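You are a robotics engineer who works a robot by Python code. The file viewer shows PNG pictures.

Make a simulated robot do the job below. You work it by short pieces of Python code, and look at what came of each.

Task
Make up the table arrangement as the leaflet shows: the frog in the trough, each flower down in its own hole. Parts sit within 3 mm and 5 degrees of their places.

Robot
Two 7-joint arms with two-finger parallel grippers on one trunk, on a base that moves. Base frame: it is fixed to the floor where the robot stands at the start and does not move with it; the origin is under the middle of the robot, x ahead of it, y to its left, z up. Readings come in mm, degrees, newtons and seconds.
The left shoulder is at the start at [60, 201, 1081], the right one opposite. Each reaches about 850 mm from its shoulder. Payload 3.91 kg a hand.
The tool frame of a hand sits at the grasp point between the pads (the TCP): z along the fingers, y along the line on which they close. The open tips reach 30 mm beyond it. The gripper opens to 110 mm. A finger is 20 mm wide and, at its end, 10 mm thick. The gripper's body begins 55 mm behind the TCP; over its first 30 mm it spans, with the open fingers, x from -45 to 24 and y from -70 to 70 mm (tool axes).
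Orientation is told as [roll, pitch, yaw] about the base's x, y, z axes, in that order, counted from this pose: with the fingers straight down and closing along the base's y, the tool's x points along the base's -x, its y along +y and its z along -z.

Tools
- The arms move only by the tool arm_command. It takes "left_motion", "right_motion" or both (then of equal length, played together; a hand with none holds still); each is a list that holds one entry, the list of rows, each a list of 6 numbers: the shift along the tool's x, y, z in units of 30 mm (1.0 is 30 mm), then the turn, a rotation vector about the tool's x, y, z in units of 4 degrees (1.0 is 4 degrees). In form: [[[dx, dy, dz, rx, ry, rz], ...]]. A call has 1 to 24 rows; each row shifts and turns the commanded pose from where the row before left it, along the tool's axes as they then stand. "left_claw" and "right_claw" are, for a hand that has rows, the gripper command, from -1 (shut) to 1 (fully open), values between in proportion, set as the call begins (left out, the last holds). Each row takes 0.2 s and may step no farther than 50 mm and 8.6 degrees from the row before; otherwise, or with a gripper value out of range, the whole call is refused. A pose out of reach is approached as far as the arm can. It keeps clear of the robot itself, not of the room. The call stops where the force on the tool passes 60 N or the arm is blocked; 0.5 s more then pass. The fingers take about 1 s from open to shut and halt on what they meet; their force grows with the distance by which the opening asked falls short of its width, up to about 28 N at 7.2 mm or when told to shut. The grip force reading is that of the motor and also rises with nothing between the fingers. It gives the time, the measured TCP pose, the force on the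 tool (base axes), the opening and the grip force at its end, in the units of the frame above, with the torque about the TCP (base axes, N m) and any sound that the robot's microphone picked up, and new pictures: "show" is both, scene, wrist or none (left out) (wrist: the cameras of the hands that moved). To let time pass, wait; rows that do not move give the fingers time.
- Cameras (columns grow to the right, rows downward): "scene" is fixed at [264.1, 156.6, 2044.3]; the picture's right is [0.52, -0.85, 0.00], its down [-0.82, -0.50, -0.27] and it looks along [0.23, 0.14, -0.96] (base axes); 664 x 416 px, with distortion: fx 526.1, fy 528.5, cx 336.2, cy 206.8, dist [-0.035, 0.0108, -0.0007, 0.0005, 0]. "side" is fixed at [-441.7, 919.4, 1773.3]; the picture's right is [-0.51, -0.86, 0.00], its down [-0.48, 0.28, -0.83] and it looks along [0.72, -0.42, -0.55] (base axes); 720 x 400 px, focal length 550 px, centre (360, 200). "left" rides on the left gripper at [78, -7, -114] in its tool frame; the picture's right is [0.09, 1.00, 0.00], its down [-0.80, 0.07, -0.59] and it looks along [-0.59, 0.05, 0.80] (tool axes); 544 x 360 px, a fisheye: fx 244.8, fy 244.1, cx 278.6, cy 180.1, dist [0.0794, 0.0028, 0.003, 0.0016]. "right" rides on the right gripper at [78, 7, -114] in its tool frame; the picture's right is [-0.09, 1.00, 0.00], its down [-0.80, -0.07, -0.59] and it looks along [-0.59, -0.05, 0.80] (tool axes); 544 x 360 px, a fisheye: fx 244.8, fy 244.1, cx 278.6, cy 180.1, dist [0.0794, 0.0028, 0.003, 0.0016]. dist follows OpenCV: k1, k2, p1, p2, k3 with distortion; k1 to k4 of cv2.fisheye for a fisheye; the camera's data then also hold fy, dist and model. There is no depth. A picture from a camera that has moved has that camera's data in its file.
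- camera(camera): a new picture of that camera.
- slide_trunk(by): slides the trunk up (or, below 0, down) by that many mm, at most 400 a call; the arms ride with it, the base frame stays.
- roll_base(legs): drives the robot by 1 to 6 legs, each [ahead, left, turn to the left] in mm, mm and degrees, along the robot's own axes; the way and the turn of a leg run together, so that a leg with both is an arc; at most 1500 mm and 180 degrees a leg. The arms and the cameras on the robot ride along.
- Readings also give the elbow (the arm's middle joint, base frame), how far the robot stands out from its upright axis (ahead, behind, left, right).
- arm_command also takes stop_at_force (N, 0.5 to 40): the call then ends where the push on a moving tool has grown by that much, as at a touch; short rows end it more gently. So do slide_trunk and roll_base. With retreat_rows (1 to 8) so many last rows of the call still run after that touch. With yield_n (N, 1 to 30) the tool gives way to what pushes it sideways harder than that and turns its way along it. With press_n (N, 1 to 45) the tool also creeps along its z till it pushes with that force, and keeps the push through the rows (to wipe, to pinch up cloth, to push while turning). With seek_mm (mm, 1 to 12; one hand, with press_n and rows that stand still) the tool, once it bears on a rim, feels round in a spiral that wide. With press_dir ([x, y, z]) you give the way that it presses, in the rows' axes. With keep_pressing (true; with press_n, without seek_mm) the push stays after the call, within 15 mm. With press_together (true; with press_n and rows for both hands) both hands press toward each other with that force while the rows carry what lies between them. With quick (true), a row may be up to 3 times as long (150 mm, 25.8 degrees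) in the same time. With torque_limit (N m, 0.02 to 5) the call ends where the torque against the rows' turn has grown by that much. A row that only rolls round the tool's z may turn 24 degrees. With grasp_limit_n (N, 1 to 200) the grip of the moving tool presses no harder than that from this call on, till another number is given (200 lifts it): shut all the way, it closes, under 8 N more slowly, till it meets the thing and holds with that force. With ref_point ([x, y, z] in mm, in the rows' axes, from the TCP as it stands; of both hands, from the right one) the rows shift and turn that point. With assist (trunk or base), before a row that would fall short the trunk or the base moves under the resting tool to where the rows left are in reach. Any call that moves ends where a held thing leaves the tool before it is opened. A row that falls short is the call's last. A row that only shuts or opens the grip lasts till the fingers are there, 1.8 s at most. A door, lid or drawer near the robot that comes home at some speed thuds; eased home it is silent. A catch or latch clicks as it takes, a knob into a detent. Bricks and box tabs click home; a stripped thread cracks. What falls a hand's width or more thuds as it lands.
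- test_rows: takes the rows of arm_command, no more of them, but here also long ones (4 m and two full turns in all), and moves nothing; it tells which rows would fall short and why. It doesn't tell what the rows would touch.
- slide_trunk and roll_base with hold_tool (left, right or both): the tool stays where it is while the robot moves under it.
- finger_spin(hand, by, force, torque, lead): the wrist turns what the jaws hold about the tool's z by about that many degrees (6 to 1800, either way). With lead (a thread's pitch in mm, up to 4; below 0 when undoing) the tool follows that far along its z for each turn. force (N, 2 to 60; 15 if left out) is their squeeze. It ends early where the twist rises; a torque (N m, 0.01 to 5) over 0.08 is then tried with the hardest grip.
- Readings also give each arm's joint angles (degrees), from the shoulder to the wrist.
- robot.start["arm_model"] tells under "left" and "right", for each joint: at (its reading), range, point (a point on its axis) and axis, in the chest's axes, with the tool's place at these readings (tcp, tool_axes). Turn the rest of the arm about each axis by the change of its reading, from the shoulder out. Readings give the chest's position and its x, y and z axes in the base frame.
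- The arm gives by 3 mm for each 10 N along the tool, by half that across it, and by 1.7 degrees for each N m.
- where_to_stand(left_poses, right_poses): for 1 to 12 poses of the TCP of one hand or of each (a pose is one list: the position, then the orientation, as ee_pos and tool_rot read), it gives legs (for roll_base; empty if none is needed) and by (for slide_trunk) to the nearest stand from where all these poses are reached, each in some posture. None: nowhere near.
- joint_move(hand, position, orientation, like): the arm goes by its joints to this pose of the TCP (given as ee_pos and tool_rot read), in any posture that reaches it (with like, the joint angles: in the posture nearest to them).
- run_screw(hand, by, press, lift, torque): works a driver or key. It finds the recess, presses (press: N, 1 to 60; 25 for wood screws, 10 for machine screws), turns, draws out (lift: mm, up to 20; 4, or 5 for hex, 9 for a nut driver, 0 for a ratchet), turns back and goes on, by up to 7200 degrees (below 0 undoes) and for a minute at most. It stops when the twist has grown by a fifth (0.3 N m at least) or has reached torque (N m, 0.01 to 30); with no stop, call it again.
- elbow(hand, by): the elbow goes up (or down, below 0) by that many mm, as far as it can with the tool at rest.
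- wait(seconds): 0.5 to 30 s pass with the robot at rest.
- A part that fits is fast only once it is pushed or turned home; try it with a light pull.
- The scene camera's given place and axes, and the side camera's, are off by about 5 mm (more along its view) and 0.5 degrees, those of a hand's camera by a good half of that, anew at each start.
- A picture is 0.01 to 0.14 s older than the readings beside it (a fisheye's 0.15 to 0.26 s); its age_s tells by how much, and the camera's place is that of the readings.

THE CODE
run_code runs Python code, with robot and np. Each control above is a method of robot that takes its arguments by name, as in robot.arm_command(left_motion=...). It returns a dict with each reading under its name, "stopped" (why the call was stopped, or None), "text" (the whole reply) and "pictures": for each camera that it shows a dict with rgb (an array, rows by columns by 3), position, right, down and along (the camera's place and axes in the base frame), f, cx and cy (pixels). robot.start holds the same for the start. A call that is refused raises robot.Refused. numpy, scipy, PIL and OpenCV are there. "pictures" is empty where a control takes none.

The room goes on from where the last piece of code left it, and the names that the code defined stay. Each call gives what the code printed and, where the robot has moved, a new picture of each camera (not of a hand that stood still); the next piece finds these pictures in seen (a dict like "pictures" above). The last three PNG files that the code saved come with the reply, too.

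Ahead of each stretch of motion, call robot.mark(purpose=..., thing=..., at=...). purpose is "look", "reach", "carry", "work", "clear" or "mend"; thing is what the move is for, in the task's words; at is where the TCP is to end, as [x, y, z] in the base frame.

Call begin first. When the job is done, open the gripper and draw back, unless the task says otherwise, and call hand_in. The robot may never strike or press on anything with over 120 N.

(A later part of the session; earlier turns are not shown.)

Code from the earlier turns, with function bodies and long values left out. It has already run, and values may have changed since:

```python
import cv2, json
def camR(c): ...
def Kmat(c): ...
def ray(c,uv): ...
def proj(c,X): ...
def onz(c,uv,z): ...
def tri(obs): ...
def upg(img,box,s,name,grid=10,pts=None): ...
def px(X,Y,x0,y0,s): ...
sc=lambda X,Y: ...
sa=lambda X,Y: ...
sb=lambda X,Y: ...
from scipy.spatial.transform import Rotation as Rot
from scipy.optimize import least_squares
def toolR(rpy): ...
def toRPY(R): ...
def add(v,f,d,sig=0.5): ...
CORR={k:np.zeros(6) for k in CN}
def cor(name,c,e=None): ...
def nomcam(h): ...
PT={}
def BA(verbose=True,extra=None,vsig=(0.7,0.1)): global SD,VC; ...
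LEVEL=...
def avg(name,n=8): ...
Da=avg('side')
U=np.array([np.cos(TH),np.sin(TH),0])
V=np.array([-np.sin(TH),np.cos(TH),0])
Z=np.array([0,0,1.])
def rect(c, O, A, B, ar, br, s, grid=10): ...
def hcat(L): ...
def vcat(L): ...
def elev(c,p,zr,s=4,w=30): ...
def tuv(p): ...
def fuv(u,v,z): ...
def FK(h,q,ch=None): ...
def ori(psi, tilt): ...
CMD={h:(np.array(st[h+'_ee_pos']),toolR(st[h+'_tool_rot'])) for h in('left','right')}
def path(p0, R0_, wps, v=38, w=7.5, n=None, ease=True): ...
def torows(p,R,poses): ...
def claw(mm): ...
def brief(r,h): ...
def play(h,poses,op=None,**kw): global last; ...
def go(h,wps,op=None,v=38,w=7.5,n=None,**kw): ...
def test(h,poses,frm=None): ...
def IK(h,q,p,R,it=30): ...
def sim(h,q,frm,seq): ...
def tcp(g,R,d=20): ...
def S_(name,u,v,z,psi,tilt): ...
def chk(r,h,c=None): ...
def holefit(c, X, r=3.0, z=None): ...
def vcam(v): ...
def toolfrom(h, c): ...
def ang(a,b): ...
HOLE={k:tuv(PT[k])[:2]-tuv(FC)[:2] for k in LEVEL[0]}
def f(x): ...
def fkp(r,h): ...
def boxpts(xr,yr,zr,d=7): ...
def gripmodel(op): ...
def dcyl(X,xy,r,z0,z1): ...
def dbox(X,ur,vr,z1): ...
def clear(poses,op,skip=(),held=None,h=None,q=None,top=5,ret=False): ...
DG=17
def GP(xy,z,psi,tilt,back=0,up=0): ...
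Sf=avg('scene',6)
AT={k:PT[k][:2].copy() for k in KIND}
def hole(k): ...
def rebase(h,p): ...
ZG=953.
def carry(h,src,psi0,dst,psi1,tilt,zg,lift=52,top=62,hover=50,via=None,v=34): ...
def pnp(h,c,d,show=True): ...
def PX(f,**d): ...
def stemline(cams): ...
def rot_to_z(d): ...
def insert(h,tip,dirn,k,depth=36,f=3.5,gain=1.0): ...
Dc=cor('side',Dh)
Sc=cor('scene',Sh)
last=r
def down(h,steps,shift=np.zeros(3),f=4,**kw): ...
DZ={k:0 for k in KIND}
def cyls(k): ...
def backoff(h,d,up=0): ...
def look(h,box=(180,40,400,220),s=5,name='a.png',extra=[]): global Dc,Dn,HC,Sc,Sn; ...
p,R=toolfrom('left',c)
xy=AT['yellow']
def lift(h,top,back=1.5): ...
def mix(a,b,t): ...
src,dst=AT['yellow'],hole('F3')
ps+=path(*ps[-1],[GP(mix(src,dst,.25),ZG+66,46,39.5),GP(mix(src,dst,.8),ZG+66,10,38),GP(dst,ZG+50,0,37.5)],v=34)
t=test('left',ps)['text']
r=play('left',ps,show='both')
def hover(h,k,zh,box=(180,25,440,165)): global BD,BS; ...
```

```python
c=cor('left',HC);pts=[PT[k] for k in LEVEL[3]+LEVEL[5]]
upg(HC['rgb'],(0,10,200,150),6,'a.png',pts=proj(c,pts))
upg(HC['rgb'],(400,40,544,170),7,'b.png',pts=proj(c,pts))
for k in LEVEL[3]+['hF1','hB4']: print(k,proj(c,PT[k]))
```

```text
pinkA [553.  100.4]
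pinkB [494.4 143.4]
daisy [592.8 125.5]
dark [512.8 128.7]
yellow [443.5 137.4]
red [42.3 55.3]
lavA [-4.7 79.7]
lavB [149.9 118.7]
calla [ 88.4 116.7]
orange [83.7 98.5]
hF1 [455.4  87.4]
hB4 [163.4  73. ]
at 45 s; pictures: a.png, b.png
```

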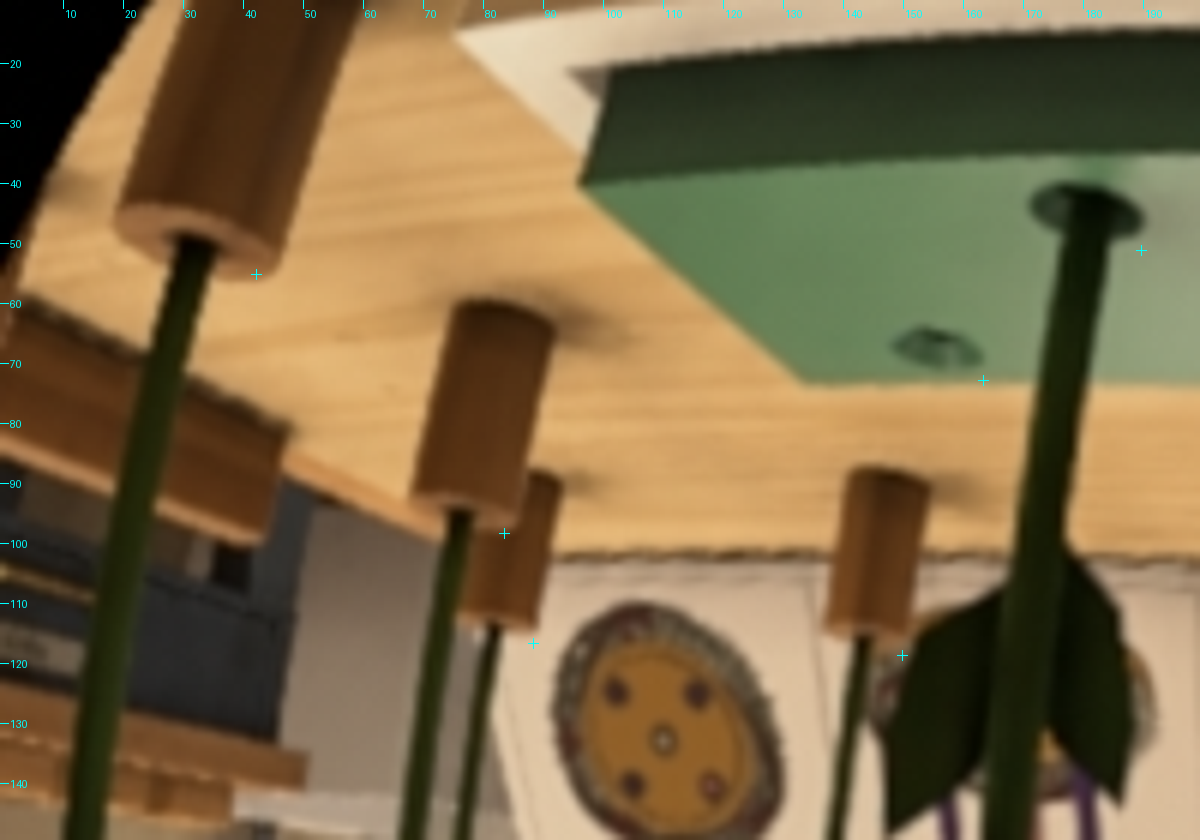

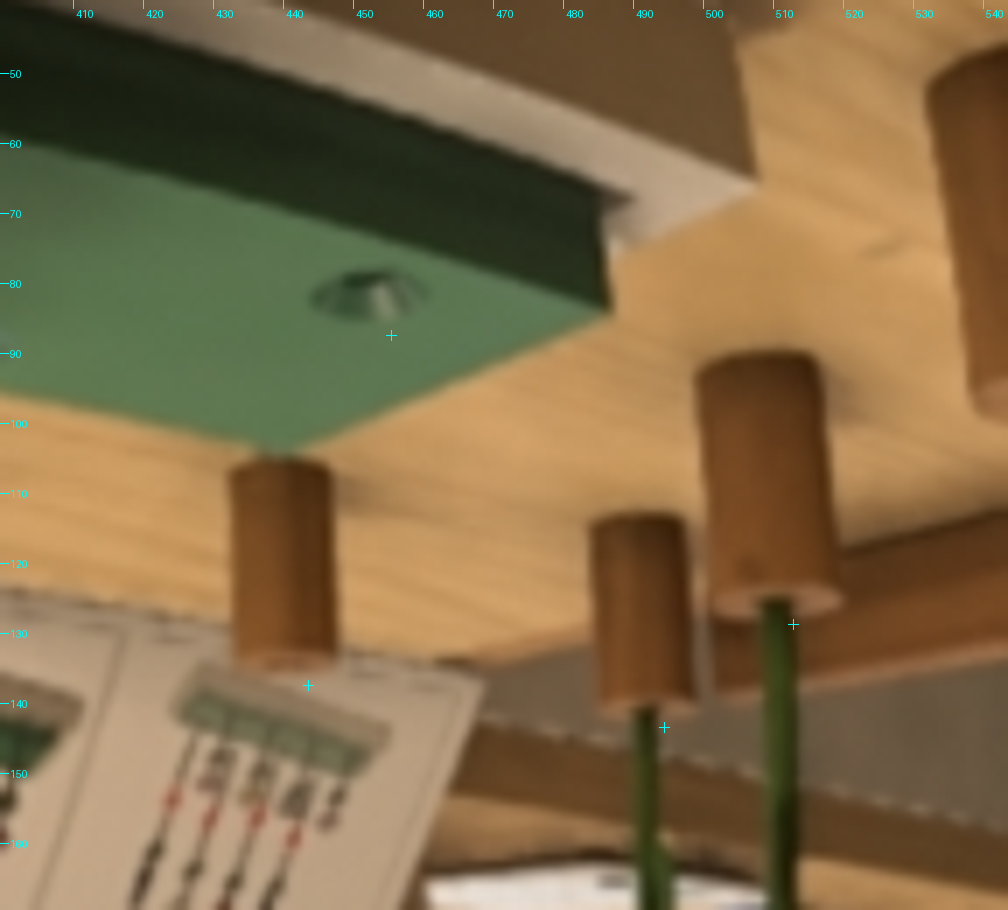

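```python
def pnp(h,c,d,show=True):
    X=np.array([PT[k] for k in d]);uv=np.array(list(d.values()))
    def f(e): return np.r_[(np.atleast_2d(proj(cor(h,c,CORR[h]+e),X))-uv).ravel()/.4,e/np.array([4,4,4,.4,.4,.4])]
    o=least_squares(f,np.zeros(6),loss='soft_l1',f_scale=2);cc=cor(h,c,CORR[h]+o.x)
    if show: print('pnp',np.round(o.x,2).tolist(),'res',dict(zip(d,np.round((o.fun[:-6]*.4).reshape(-1,2),1).tolist())))
    return cc
d=PX((180,25,5),hF3=(503,123),hF2=(982,194),hB3=(276,223),hB2=(693,261),hB1=(1069,322))
d.update(PX((0,10,6),red=(197,240),orange=(465,510),calla=(499,624),lavB=(866,634),hB4=(938,347),hF4=(1087,210)))
d.update(PX((400,40,7),hF1=(369,296),yellow=(287,662),pinkB=(646,706),dark=(776,600)))
c=pnp('left',HC,d)
p,R=toolfrom('left',c);print('tool',p,np.round(toRPY(R),2).tolist(),'cmd',CMD['left'][0],toRPY(CMD['left'][1]))
def fitstem(obs,k,L=None,show=True):
    # obs: (camera,pixel,kind,sigma); kind 'tip', 'line' or a length along the stem from its tip
    H=hole(k)
    def f(x):
        t=H+x[:3];dd=np.array([x[3],x[4],100.]);dd/=np.linalg.norm(dd);r=[]
        for c,uv,kd,s in obs:
            uv=np.array(uv)
            if kd=='line':
                ln=np.array([proj(c,t+dd*a) for a in np.arange(-10,270,5.)]);i=min(np.argmin(np.linalg.norm(ln-uv,axis=1)),len(ln)-2)
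                e=ln[i+1]-ln[i];e/=np.linalg.norm(e);w=uv-ln[i];r.append((e[0]*w[1]-e[1]*w[0])/s)
            else: r+=list((proj(c,t+dd*(0 if kd=='tip' else kd))-uv)/s)
        return np.r_[r,x[3:]/5]
    o=least_squares(f,[0,0,8,0,0]);x=o.x;dd=np.array([x[3],x[4],100.]);dd/=np.linalg.norm(dd)
    sd=np.sqrt(np.diag(np.linalg.inv(o.jac.T@o.jac)))
    if show: print('tip-hole uvz',tuv(H+x[:3])-tuv(H),'lean uv deg',np.round(np.degrees([dd@U,dd@V]),1),'sd',sd,'res',o.fun[:-2])
    return H+x[:3],dd
ob=[(c,px(517,215,180,25,5),'tip',.7),(c,px(514,270,180,25,5),'line',.3),(c,px(496,520,180,25,5),'line',.3),
    (Dc,px(259,620,*BD),'line',.25),(Dc,px(268,500,*BD),'line',.25),(Dc,px(297,212,*BD),'line',.25),(Dc,px(302,131,*BD),125,.5),(Sc,px(331,236,*BS),125,.3)]
tip,dd=fitstem(ob,'F3');print('tip in tool',(tip-p)@R,dd@R*100)
```

```text
pnp [3.53, 1.88, 3.58, -0.43, 0.58, -0.02] res {'hF3': [-0.0, -0.2], 'hF2': [0.7, -0.2], 'hB3': [-0.3, -0.2], 'hB2': [0.1, -0.1], 'hB1': [-0.1, -0.1], 'red': [0.8, 0.5], 'orange': [-0.3, 0.0], 'calla': [-0.2, -0.1], 'lavB': [0.3, -0.0], 'hB4': [-0.6, 0.1], 'hF4': [0.2, 0.1], 'hF1': [-0.2, 0.0], 'yellow': [-0.1, 0.1], 'pinkB': [-0.1, 0.2], 'dark': [0.0, 0.1]}
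tool [ 439.3  228.7 1015. ] [0.1, -52.87, 11.35] cmd [ 437.2  225.1 1013.3] [  0.  -52.5  11. ]
tip-hole uvz [ 1.6  3.4 12.5] lean uv deg [ 0.  -1.2] sd [0.6 0.2 0.6 0.7 0.4] res [ 1.3  0.   1.4 -2.8  0.2 -0.3  1.  -0.1 -0.6 -2.3 -0. ]
tip in tool [47.   0.1 50.9] [-79.7  -1.9 -60.3]
at 45 s; pictures: none, as the robot has not moved
```

```python
old=HC
hover('left','F3',137)
print(old['position'],HC['position'],r['pictures']['left']['position'])
pp=[hole(k) for k in HOLE]+[p+R@np.array([x,y,z]) for x,y,z in [(-10,0,30),(-10,0,0),(-24,66,-55),(-24,-66,-55),(-45,0,-55)]]+[tip+dd*125]
upg(Sn['rgb'],(295,215,395,305),11,'c.png',pts=proj(Sc,pp))
```

```text
{'hF2': [1011.0, 227.0], 'hF3': [540.0, 158.0], 'hF4': [52.0, 134.0], 'hB1': [1090.0, 348.0], 'hB2': [723.0, 290.0], 'hB3': [311.0, 252.0]}
(394, 173, 12) (322, 218, 12)
[ 302.8  190.1 1020.1] [ 302.8  190.1 1020.1] [ 302.8  190.1 1020.1]
at 45 s; pictures: a.png, b.png, c.png
```

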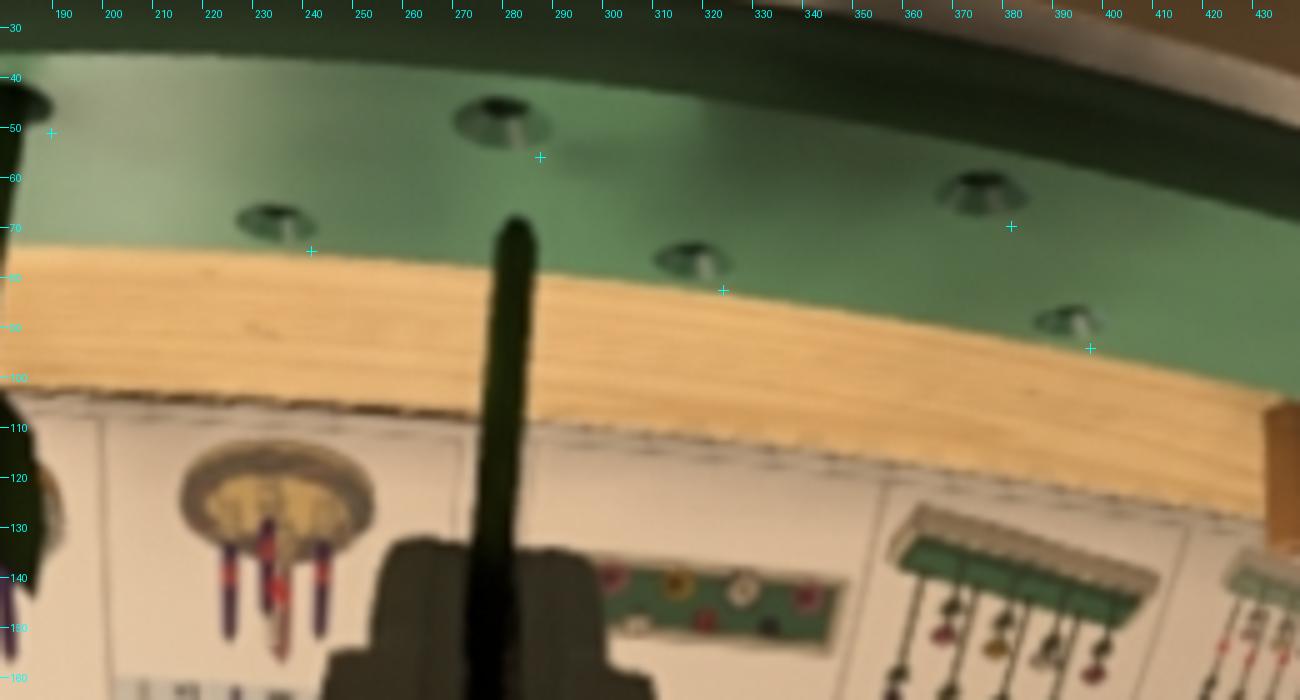

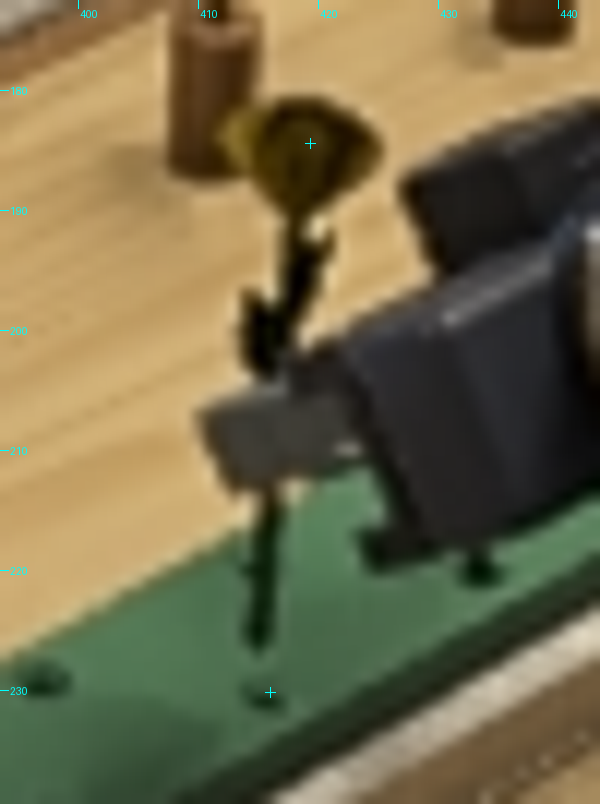

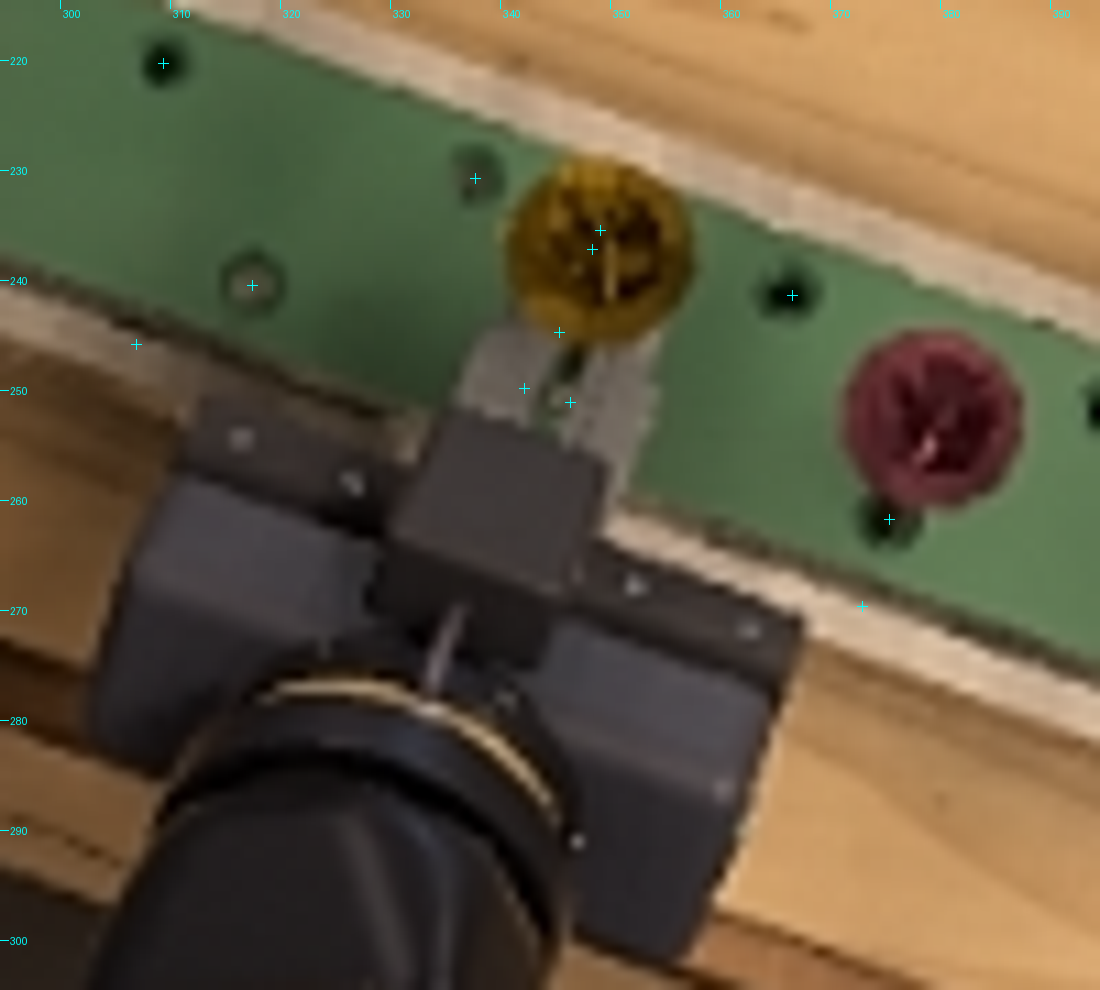

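```python
def insert(h,tip,dirn,k,depth=37,f=5):
    p0,R_=CMD[h];H=hole(k);rv=rot_to_z(dirn)
    def pose(a,z):
        Q=Rot.from_rotvec(rv*a).as_matrix();t=tip+(H-tip)*a;t[2]=z
        return (t+Q@(p0-tip),Q@R_)
    z0=tip[2];z1=min(z0-1,H[2]+4)
    ps=[pose(.6,(z0+z1)/2),pose(1,z1)]
    ps+=[pose(1,H[2]-d) for d in (0,3,6,10,15,20,25,29,32,34,35.5,depth)]
    base=fkp(last,h)[0]
    r=robot.arm_command(**{h+'_motion':[torows(p0,R_,ps)]},stop_at_force=f,show='both');globals()['last']=r
    dz=fkp(r,h)[0][2]-base[2];d=depth-(dz-(ps[-1][0][2]-p0[2]))
    CMD[h]=pose(1,H[2]-d) if r['stopped'] else ps[-1]
    brief(r,h);print('tip depth about %.1f'%d)
    return r
rebase('left',p)
tip=hole('F3')+0.8*U+3.1*V+12.3*Z
r=insert('left',tip,Z+np.radians(.3)*U-np.radians(.4)*V,'F3')
```

```text
left t 46.4 stop stopped in row 5 (left hand): the force on the tool changed by as much as was asked; the commanded pose now lies on the row's line, as far along as the tool got pos [ 437.2  223.2 1002. ] uvz [ -32.1  -18.5 1002. ] rot [-0.4, -52.5, 11.1] F [-0.2, 0.3, -0.1] M [0.04, 0.01, 0.03] open 4.7 28.7
   q [-36.7, 18.4, -33.5, 140.4, 34.8, -33.1, -28.7] elbow [-310.6   65.  1405.5] chest [1.4, 0.8, 1080.3] meas-cmd [-1.5 -2.7 -1.2] [0.1, 0.32, -0.22]
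tip depth about -0.6
at 46 s; pictures: scene, left, side
```

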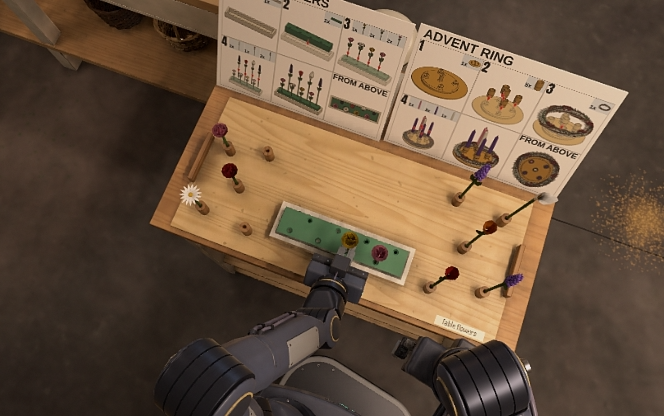

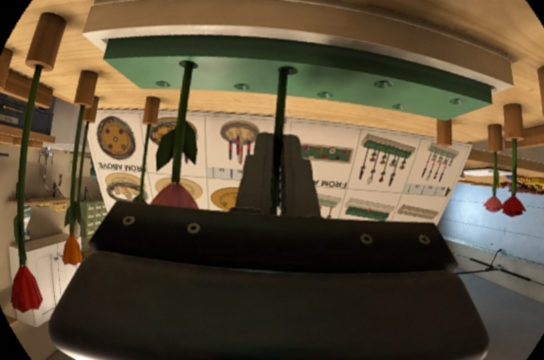

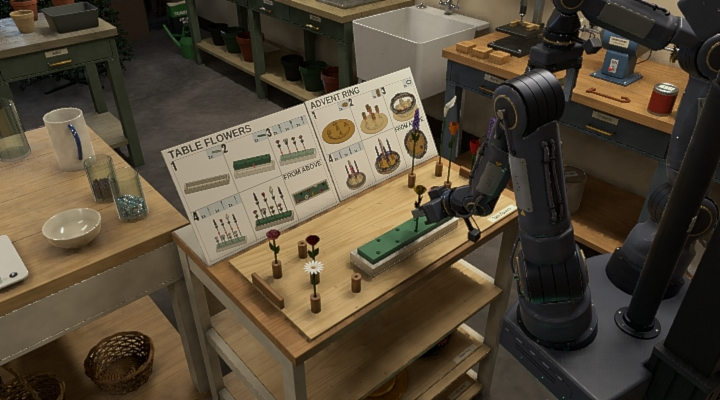

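```python
print(r['pictures']['left']['age_s'],seen['left']['age_s'],HC['age_s'])
old=r['pictures']['left']
r=robot.wait(seconds=0.5);last=r;print(r['left_force'],r['left_ee_pos'])
hover('left','F3',125)
upg(old['rgb'],(180,25,440,165),5,'c.png',pts=proj(cor('left',old),[hole(k) for k in HOLE]))
```

```text
0.182 0.182 0.204
[0.0, 0.6, 0.6] [436.8, 223.0, 1002.1]
{'hF2': [1007.0, 295.0], 'hF3': [529.0, 227.0], 'hF4': [33.0, 200.0], 'hB1': [1086.0, 405.0], 'hB2': [715.0, 349.0], 'hB3': [298.0, 309.0]}
(394, 177, 12) (322, 219, 12)
at 47 s; pictures: scene, side, a.png, b.png, c.png
```

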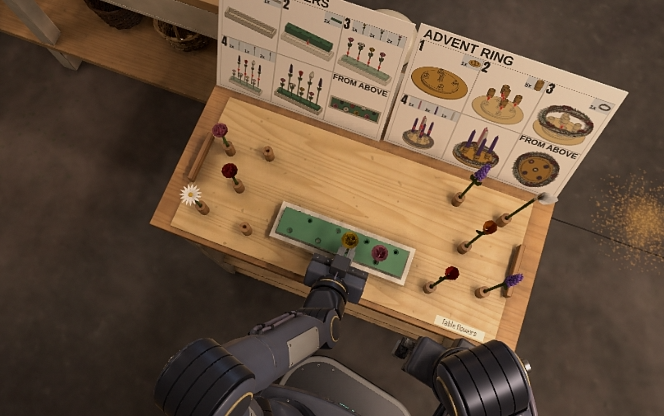

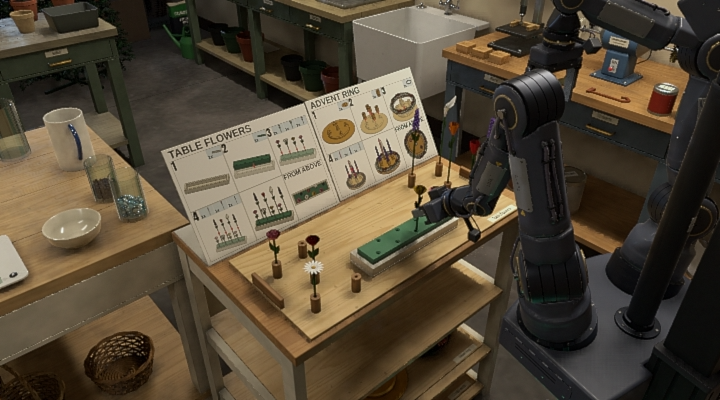

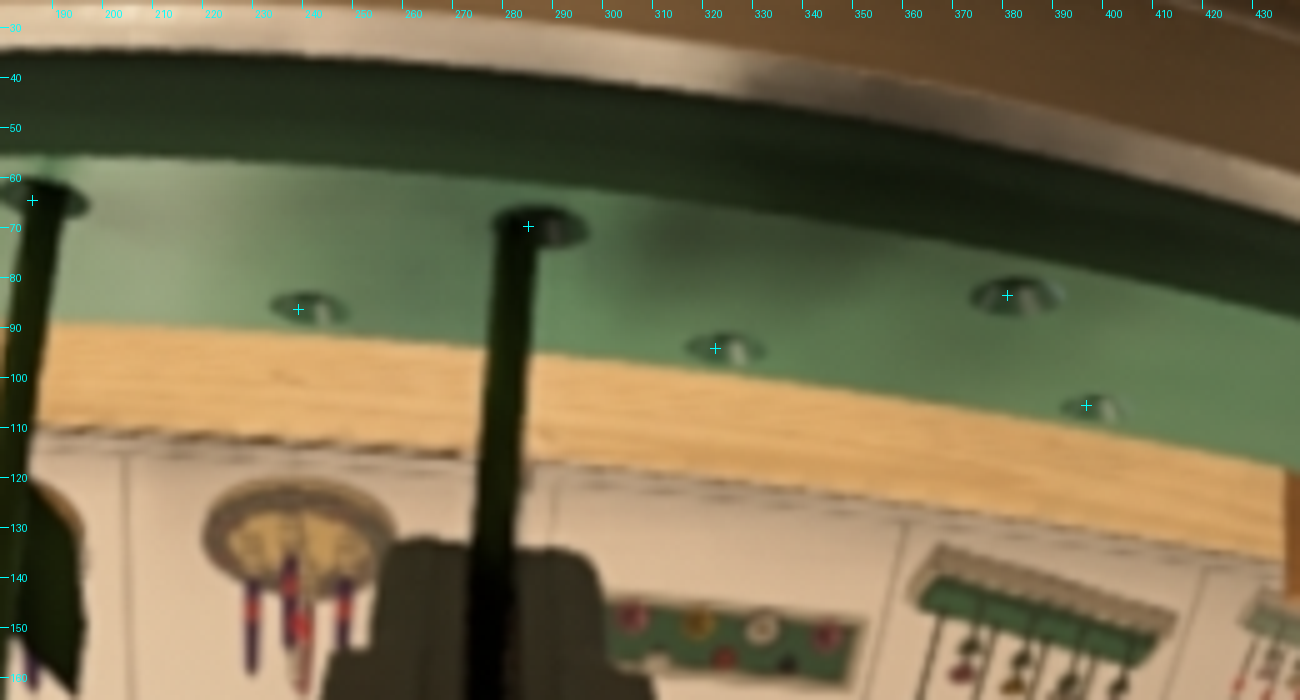

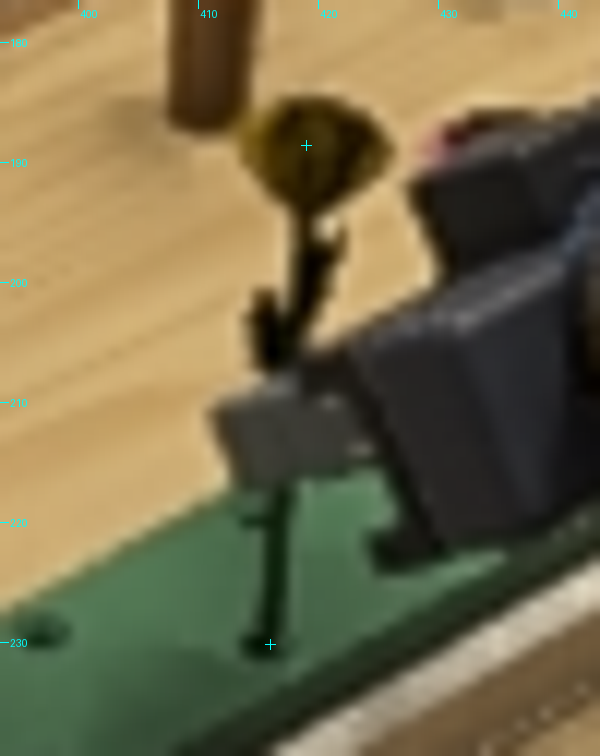

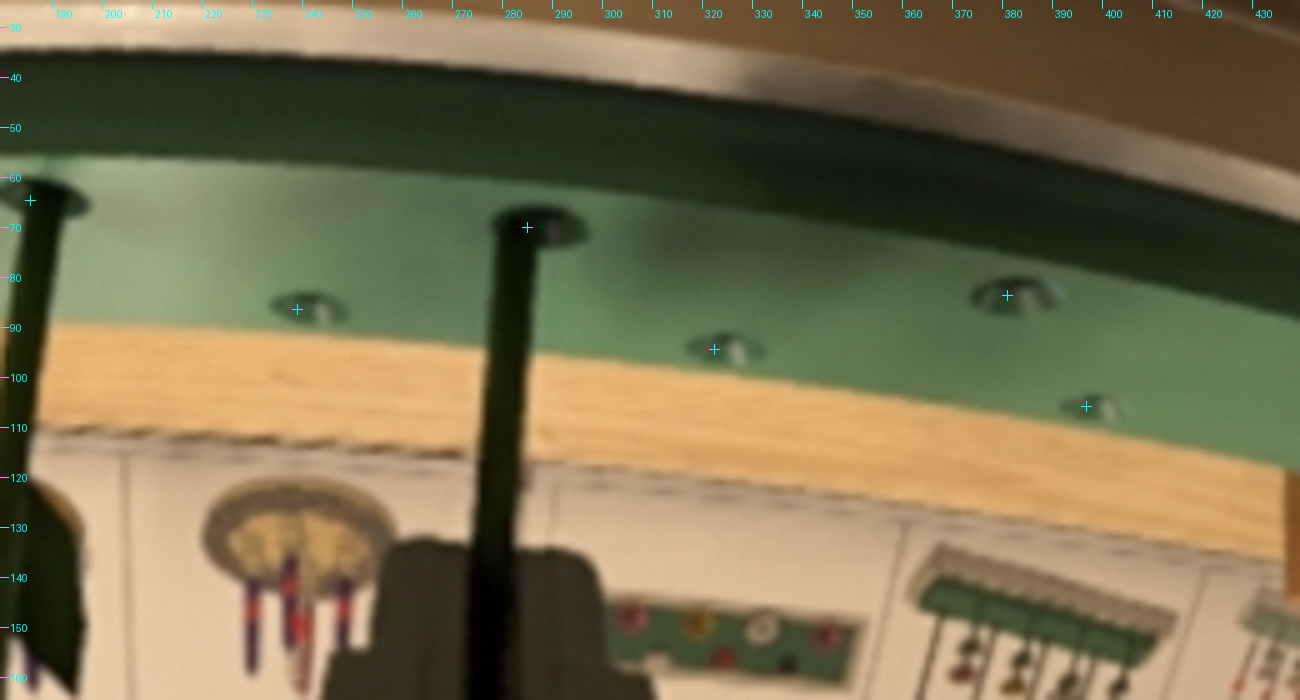

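```python
def headfit(c,X,col):
    # centre of a round head in the scene picture, from its outline
    uv=proj(c,X);img=c['rgb'].astype(float);x0,y0=int(uv[0])-14,int(uv[1])-14
    sub=cv2.resize(img[y0:y0+29,x0:x0+29],None,fx=8,fy=8,interpolation=cv2.INTER_CUBIC)
    m=col(sub[...,0],sub[...,1],sub[...,2]).astype(np.uint8)
    m=cv2.morphologyEx(m,cv2.MORPH_CLOSE,np.ones((9,9),np.uint8))
    cs=max(cv2.findContours(m,cv2.RETR_EXTERNAL,cv2.CHAIN_APPROX_NONE)[0],key=cv2.contourArea)[:,0].astype(float)
    o=least_squares(lambda x:np.hypot(*(cs-x[:2]).T)-x[2],[*cs.mean(0),64],loss='cauchy',f_scale=3)
    print('head radius px',o.x[2]/8)
    return (x0+(o.x[0]+.5)/8-.5,y0+(o.x[1]+.5)/8-.5)
hs=headfit(Sc,hole('F3')+Z*125,lambda r,g,b:(r>g*1.15)&(b<r*.33))
c=pnp('left',HC,PX((180,25,5),hF3=(540,227),hF2=(1016,297),hB3=(310,309),hB2=(726,350),hB1=(1095,408),hF4=(44,199)))
p,R=toolfrom('left',c);print('tool',p,np.round(toRPY(R),2).tolist(),'cmd',CMD['left'][0],toRPY(CMD['left'][1]))
ob=[(c,px(518,213,180,25,5),'tip',1),(c,px(514,270,180,25,5),'line',.3),(c,px(496,520,180,25,5),'line',.3),
    (Dc,px(271,620,*BD),'line',.25),(Dc,px(282,500,*BD),'line',.25),(Dc,px(307,225,*BD),'line',.25),(Dc,px(315,143,*BD),125,.5),(Sc,hs,125,.3)]
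tip,dd=fitstem(ob,'F3');print('tip in tool',(tip-p)@R,dd@R*100)
```

```text
head radius px 8.03846897263252
pnp [-0.83, 0.29, -0.19, 0.08, -0.18, -0.16] res {'hF3': [0.0, 0.1], 'hF2': [0.2, 0.0], 'hB3': [-0.2, 0.0], 'hB2': [-0.2, -0.0], 'hB1': [-0.1, -0.1], 'hF4': [0.1, -0.0]}
tool [ 436.5  222.6 1002.2] [-0.56, -52.76, 11.23] cmd [ 438.7  225.9 1003.2] [ -0.7 -52.8  11.5]
tip-hole uvz [ 2.4 -2.8 -2.4] lean uv deg [-0.9  0.3] sd [0.7 0.2 0.7 0.7 0.4] res [ 0.2  0.8  0.4 -0.5 -0.5 -0.2  0.5 -0.6  1.4  0.1  0.3]
tip in tool [45.7 -0.1 56.1] [-78.7  -0.2 -61.7]
at 47 s; pictures: none, as the robot has not moved
```

```python
rebase('left',p)
r=down('left',[0,2,5,9,14,19,24,28,30,32,34],shift=-1.7*U+2.8*V,f=5)
```

```text
left t 49.5 stop stopped in row 11 (left hand): the force on the tool changed by as much as was asked; the commanded pose now lies on the row's line, as far along as the tool got pos [435.7 225.  972.3] uvz [-33.2 -16.5 972.3] rot [-0.3, -52.7, 11.1] F [-1.4, 0.4, 0.3] M [0.03, 0.02, 0.0] open 4.7 28.8
   q [-29.6, 25.1, -29.3, 141.8, 25.0, -39.2, -18.0] elbow [-278.2   46.1 1393.8] chest [1.6, 0.8, 1080.3] meas-cmd [ 1.4 -0.1  0.6] [0.2, 0.14, -0.14]
went down 30.5
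at 50 s; pictures: scene, left, side
```

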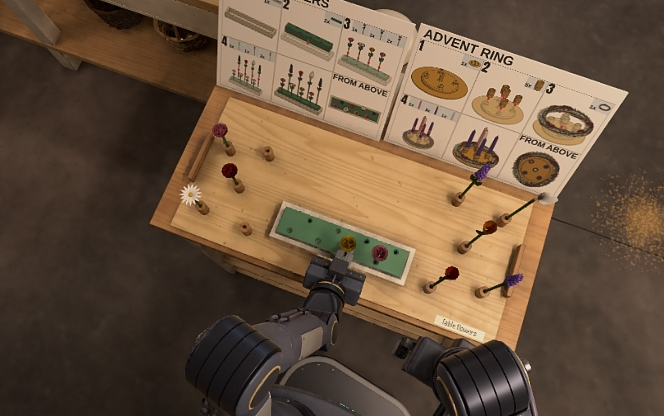

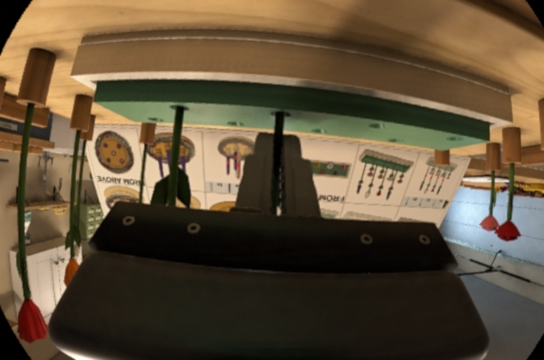

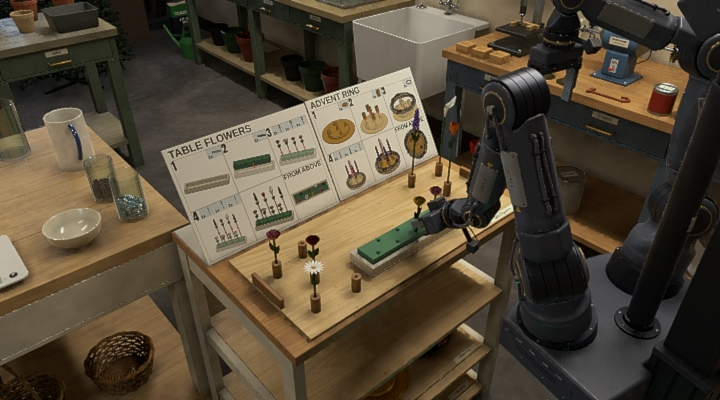

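```python
AT['yellow']=hole('F3')[:2];DZ['yellow']=9
b=backoff('left',45,6)
wps=[(fuv(-92,70,992),ori(-2,38)),(fuv(-105,260,995),ori(-8,38)),GP(AT['daisy'],ZG,-10,38,50,22)]
ps=path(*CMD['left'],[b]+wps);print(len(ps))
clear(ps[3:],28);clear(ps,28,h='left',q=last['left_joint angles']);t=test('left',ps)['text'];print(t)
if t=='every row is in reach':
    robot.mark(purpose='clear',thing='yellow flower',at=b[0].tolist())
    play('left',[CMD['left']],op=28)
    robot.mark(purpose='reach',thing='daisy',at=GP(AT['daisy'],ZG,-10,38)[0].tolist())
    r=play('left',ps+[ps[-1]]*2,show='both')
    look('left',(90,50,350,220))
    hcat([elev(Dc,hole(k),(915,1055),6,35) for k in('F3','F4')]).save('b.png')
```

```text
13
  clear: [('daisy', 26, 'finger', 7), ('stand_daisy', 46, 'finger', 8), ('stand_pinkA', 47, 'finger', 4), ('yellow', 50, 'finger', 0), ('trough', 52, 'finger', 0)] 
  clear: [('yellow', 10, 'finger', 0), ('frog', 15, 'finger', 0), ('trough', 25, 'finger', 0), ('daisy', 26, 'finger', 10), ('pinkA', 35, 'finger', 0)] [ 22.  25. -66. 113. -93. -69.  42.]
every row is in reach
left t 50.3 stop None pos [434.8 224.9 971.8] uvz [-34.1 -16.4 971.8] rot [-1.1, -52.8, 11.9] F [0.1, -0.1, 0.4] M [0.03, 0.02, 0.02] open 27.9 0.3
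   q [-28.9, 24.8, -29.0, 142.0, 24.0, -39.3, -17.3] elbow [-276.2   49.8 1392.3] chest [1.6, 0.7, 1080.4] meas-cmd [ 0.5 -0.2  0.1] [-0.26, -0.06, 0.02]
left t 53.5 stop None pos [308.7 555.4 985.8] uvz [-94.8 332.1 985.8] rot [-0.6, -52.1, 1.0] F [-0.6, 1.1, 0.1] M [0.02, 0.01, 0.01] open 27.9 0.0
   q [20.9, 25.8, -67.9, 112.3, -92.3, -70.3, 42.7] elbow [-242.7  154.7 1348.6] chest [1.2, 0.2, 1081.5] meas-cmd [2.3 1.6 0.3] [-0.37, -0.11, -0.47]
{'pinkA': [328.0, 290.0], 'pinkB': [1003.0, 473.0], 'daisy': [935.0, 310.0], 'dark': [743.0, 402.0], 'yellow': [722.0, 470.0], 'hF1': [68.0, 351.0], 'hB1': [76.0, 386.0]}
at 54 s; pictures: scene, left, side, a.png, b.png
```

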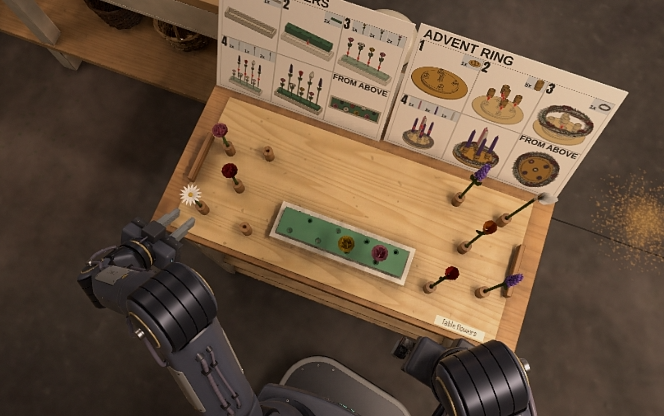

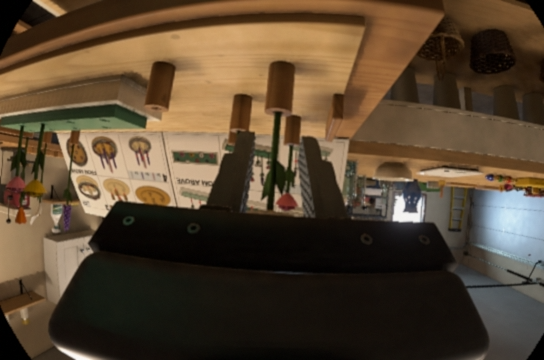

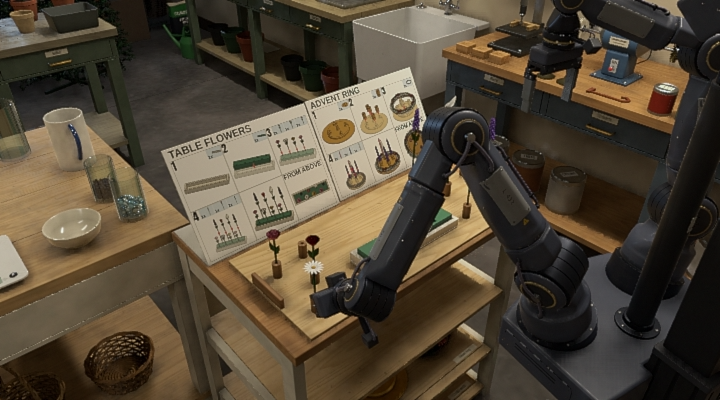

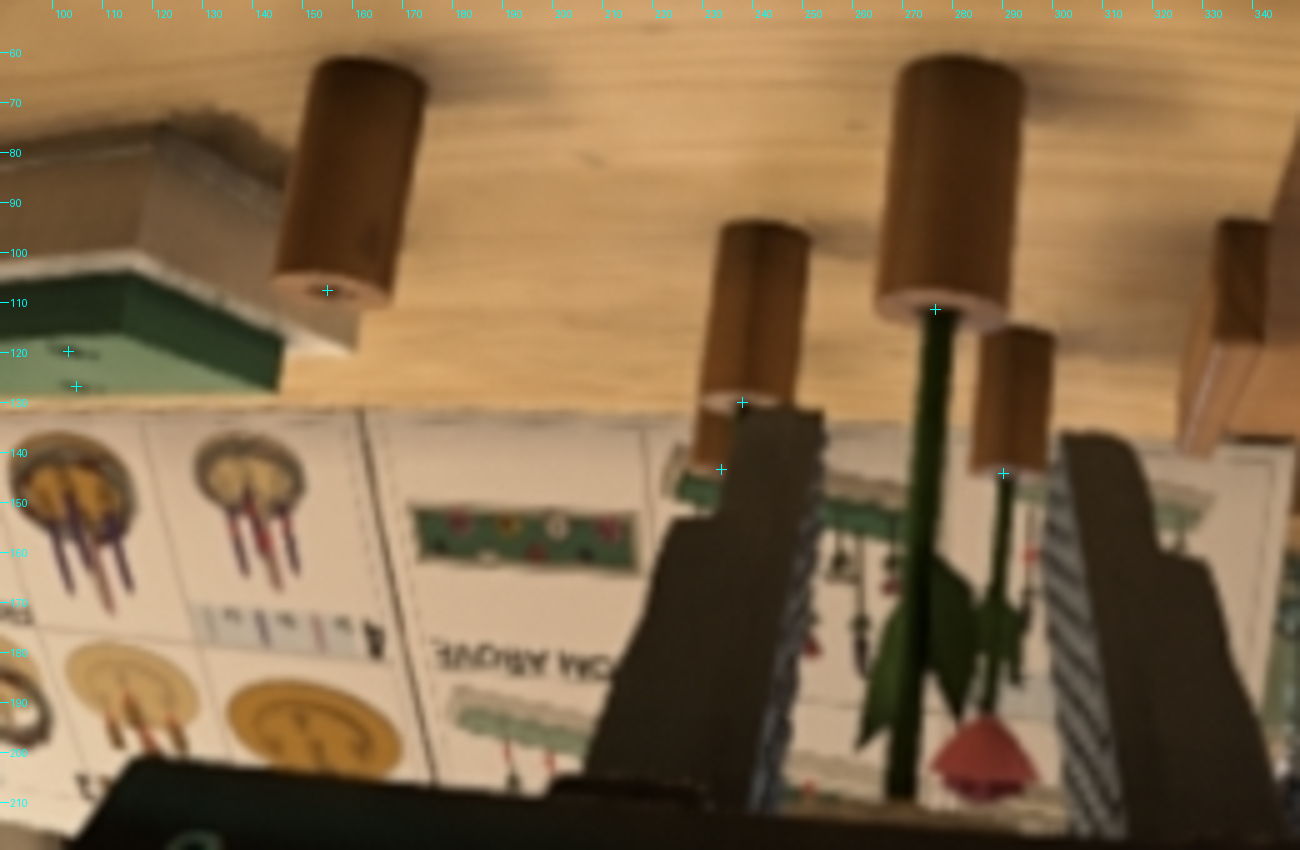

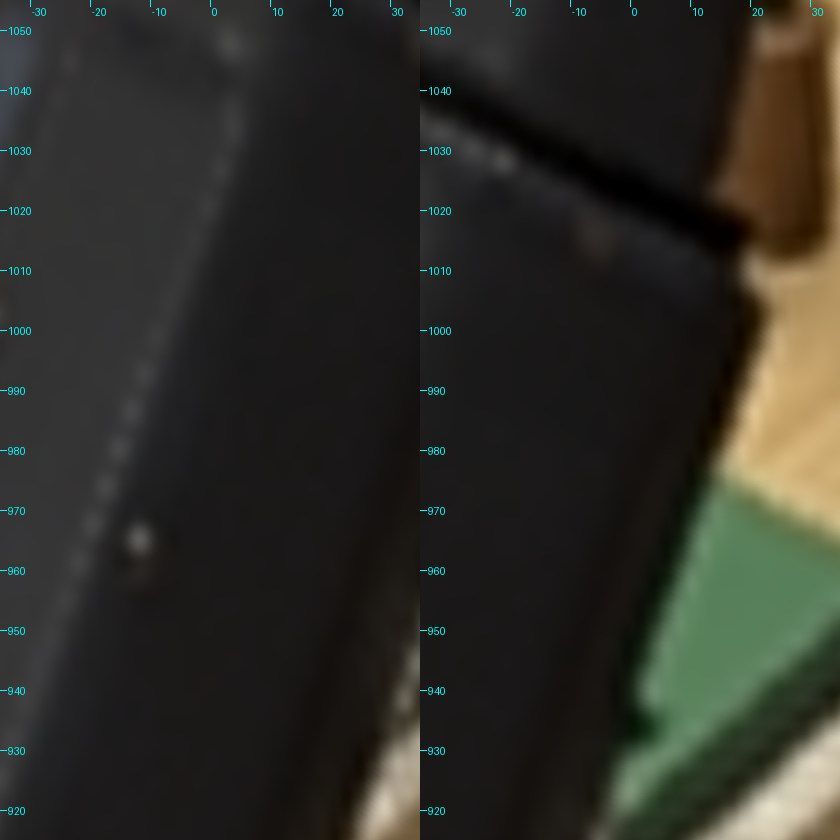

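```python
c=pnp('left',HC,PX((90,50,5),pinkA=(333,291),daisy=(943,310),pinkB=(1008,472),dark=(749,403),hF1=(74,352),hB1=(82,388),tFL=(138,253),tBL=(356,353)))
p,R=toolfrom('left',c);print('tool',p,np.round(toRPY(R),2).tolist(),'cmd',CMD['left'][0],'stand in tool',(PT['daisy']-p)@R)
rebase('left',p)
xy=AT['daisy']-0.3*R[:2,1]
go('left',[GP(xy,ZG,-10,38,22,4),GP(xy,ZG,-10,38)],v=18)
r=play('left',[CMD['left']],op=0,show='both')
src,dst=AT['daisy'],hole('F2')
ps=lift('left',55)
ps+=path(*ps[-1],[GP(mix(src,dst,.2),ZG+64,-8,37.5),GP(mix(src,dst,.8),ZG+64,-2,36),GP(dst,ZG+50,0,35.5)],v=34)
print(len(ps));q=clear(ps,5,skip=('daisy',),h='left',q=last['left_joint angles']);t=test('left',ps)['text'];print(t)
print('held head vs others',min(dcyl(np.array([pp+DG*RR[:,2]+Z*60]),AT[k],16.5,900,1100)[0]-22 for pp,RR in ps for k in('dark','yellow')))
```

```text
pnp [-1.09, 0.01, -0.47, -0.03, -0.07, 0.16] res {'pinkA': [0.4, 0.1], 'daisy': [-0.1, 0.0], 'pinkB': [-0.0, 0.1], 'dark': [-0.1, -0.1], 'hF1': [0.0, 0.2], 'hB1': [-0.1, 0.1], 'tFL': [-0.5, -0.4], 'tBL': [0.5, -0.1]}
tool [307.3 554.3 986.4] [-0.39, -52.25, 0.95] cmd [306.4 553.8 985.5] stand in tool [ 4.5  0.2 82.5]
left t 55.6 stop None pos [357.6 555.1 962.7] uvz [-46.9 322.5 962.7] rot [-0.5, -52.1, 1.1] F [-0.7, 0.4, 0.2] M [0.0, 0.0, -0.02] open 27.9 0.1
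   q [19.1, 32.0, -63.8, 109.6, -84.9, -67.2, 43.6] elbow [-209.7  151.8 1329.5] chest [1.4, 0.2, 1081.2] meas-cmd [ 1.2  0.7 -0.8] [-0.31, -0.11, -0.29]
left t 56.6 stop None pos [357.2 554.5 961.6] uvz [-47.4 322.  961.6] rot [-0.4, -52.0, 1.1] F [1.1, 0.5, 0.3] M [0.0, -0.01, 0.02] open 4.7 28.0
   q [19.1, 32.1, -63.8, 109.5, -84.9, -67.1, 43.6] elbow [-210.3  151.5 1332.7] chest [1.4, 0.3, 1081.2] meas-cmd [ 0.8  0.1 -1.9] [-0.25, -0.0, -0.22]
16
  clear: [('stand_daisy', 9, 'finger', 0), ('yellow', 29, 'finger', 15), ('handleL', 33, 'finger', 0), ('dark', 36, 'finger', 7), ('board', 49, 'finger', 0)] [-42.  13. -57. 142.   5. -28. -13.]
every row is in reach
held head vs others 27.852232045642523
at 57 s; pictures: scene, left, side
```

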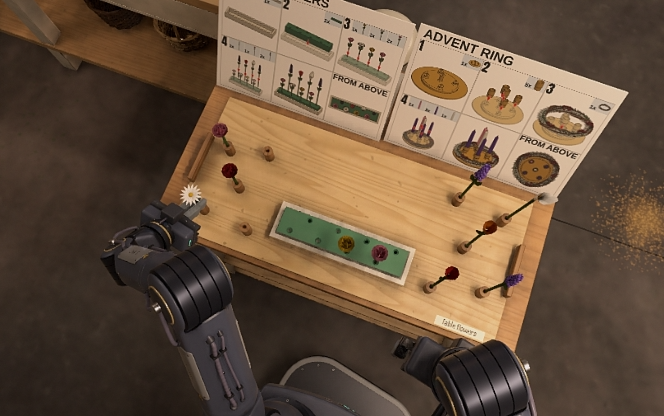

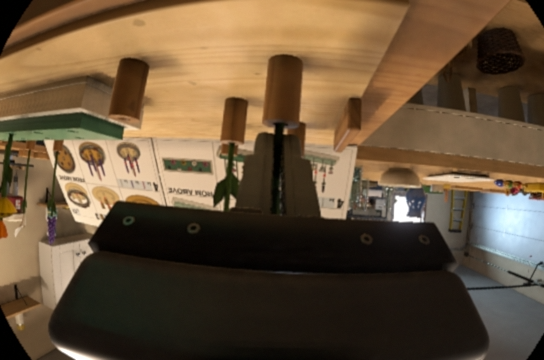

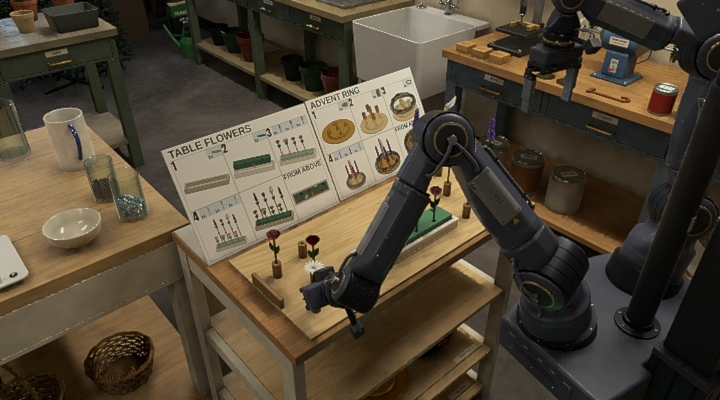

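```python
look('left',(200,40,360,220))
a=rect(Sc,np.r_[AT['daisy'],1014],-V,U,(-35,35),(-35,35),8);b_=rect(cor('scene',Sf),np.r_[AT['daisy'],1014],-V,U,(-35,35),(-35,35),8)
hcat([a,b_]).save('b.png')
hcat([elev(Dc,hole('F4'),(915,1055),6,35),elev(Dc,hole('F3'),(915,1055),6,35)]).save('c.png')
```

```text
{'pinkB': [474.0, 583.0], 'daisy': [403.0, 421.0], 'dark': [163.0, 514.0], 'yellow': [148.0, 574.0]}
at 57 s; pictures: a.png, b.png, c.png
```

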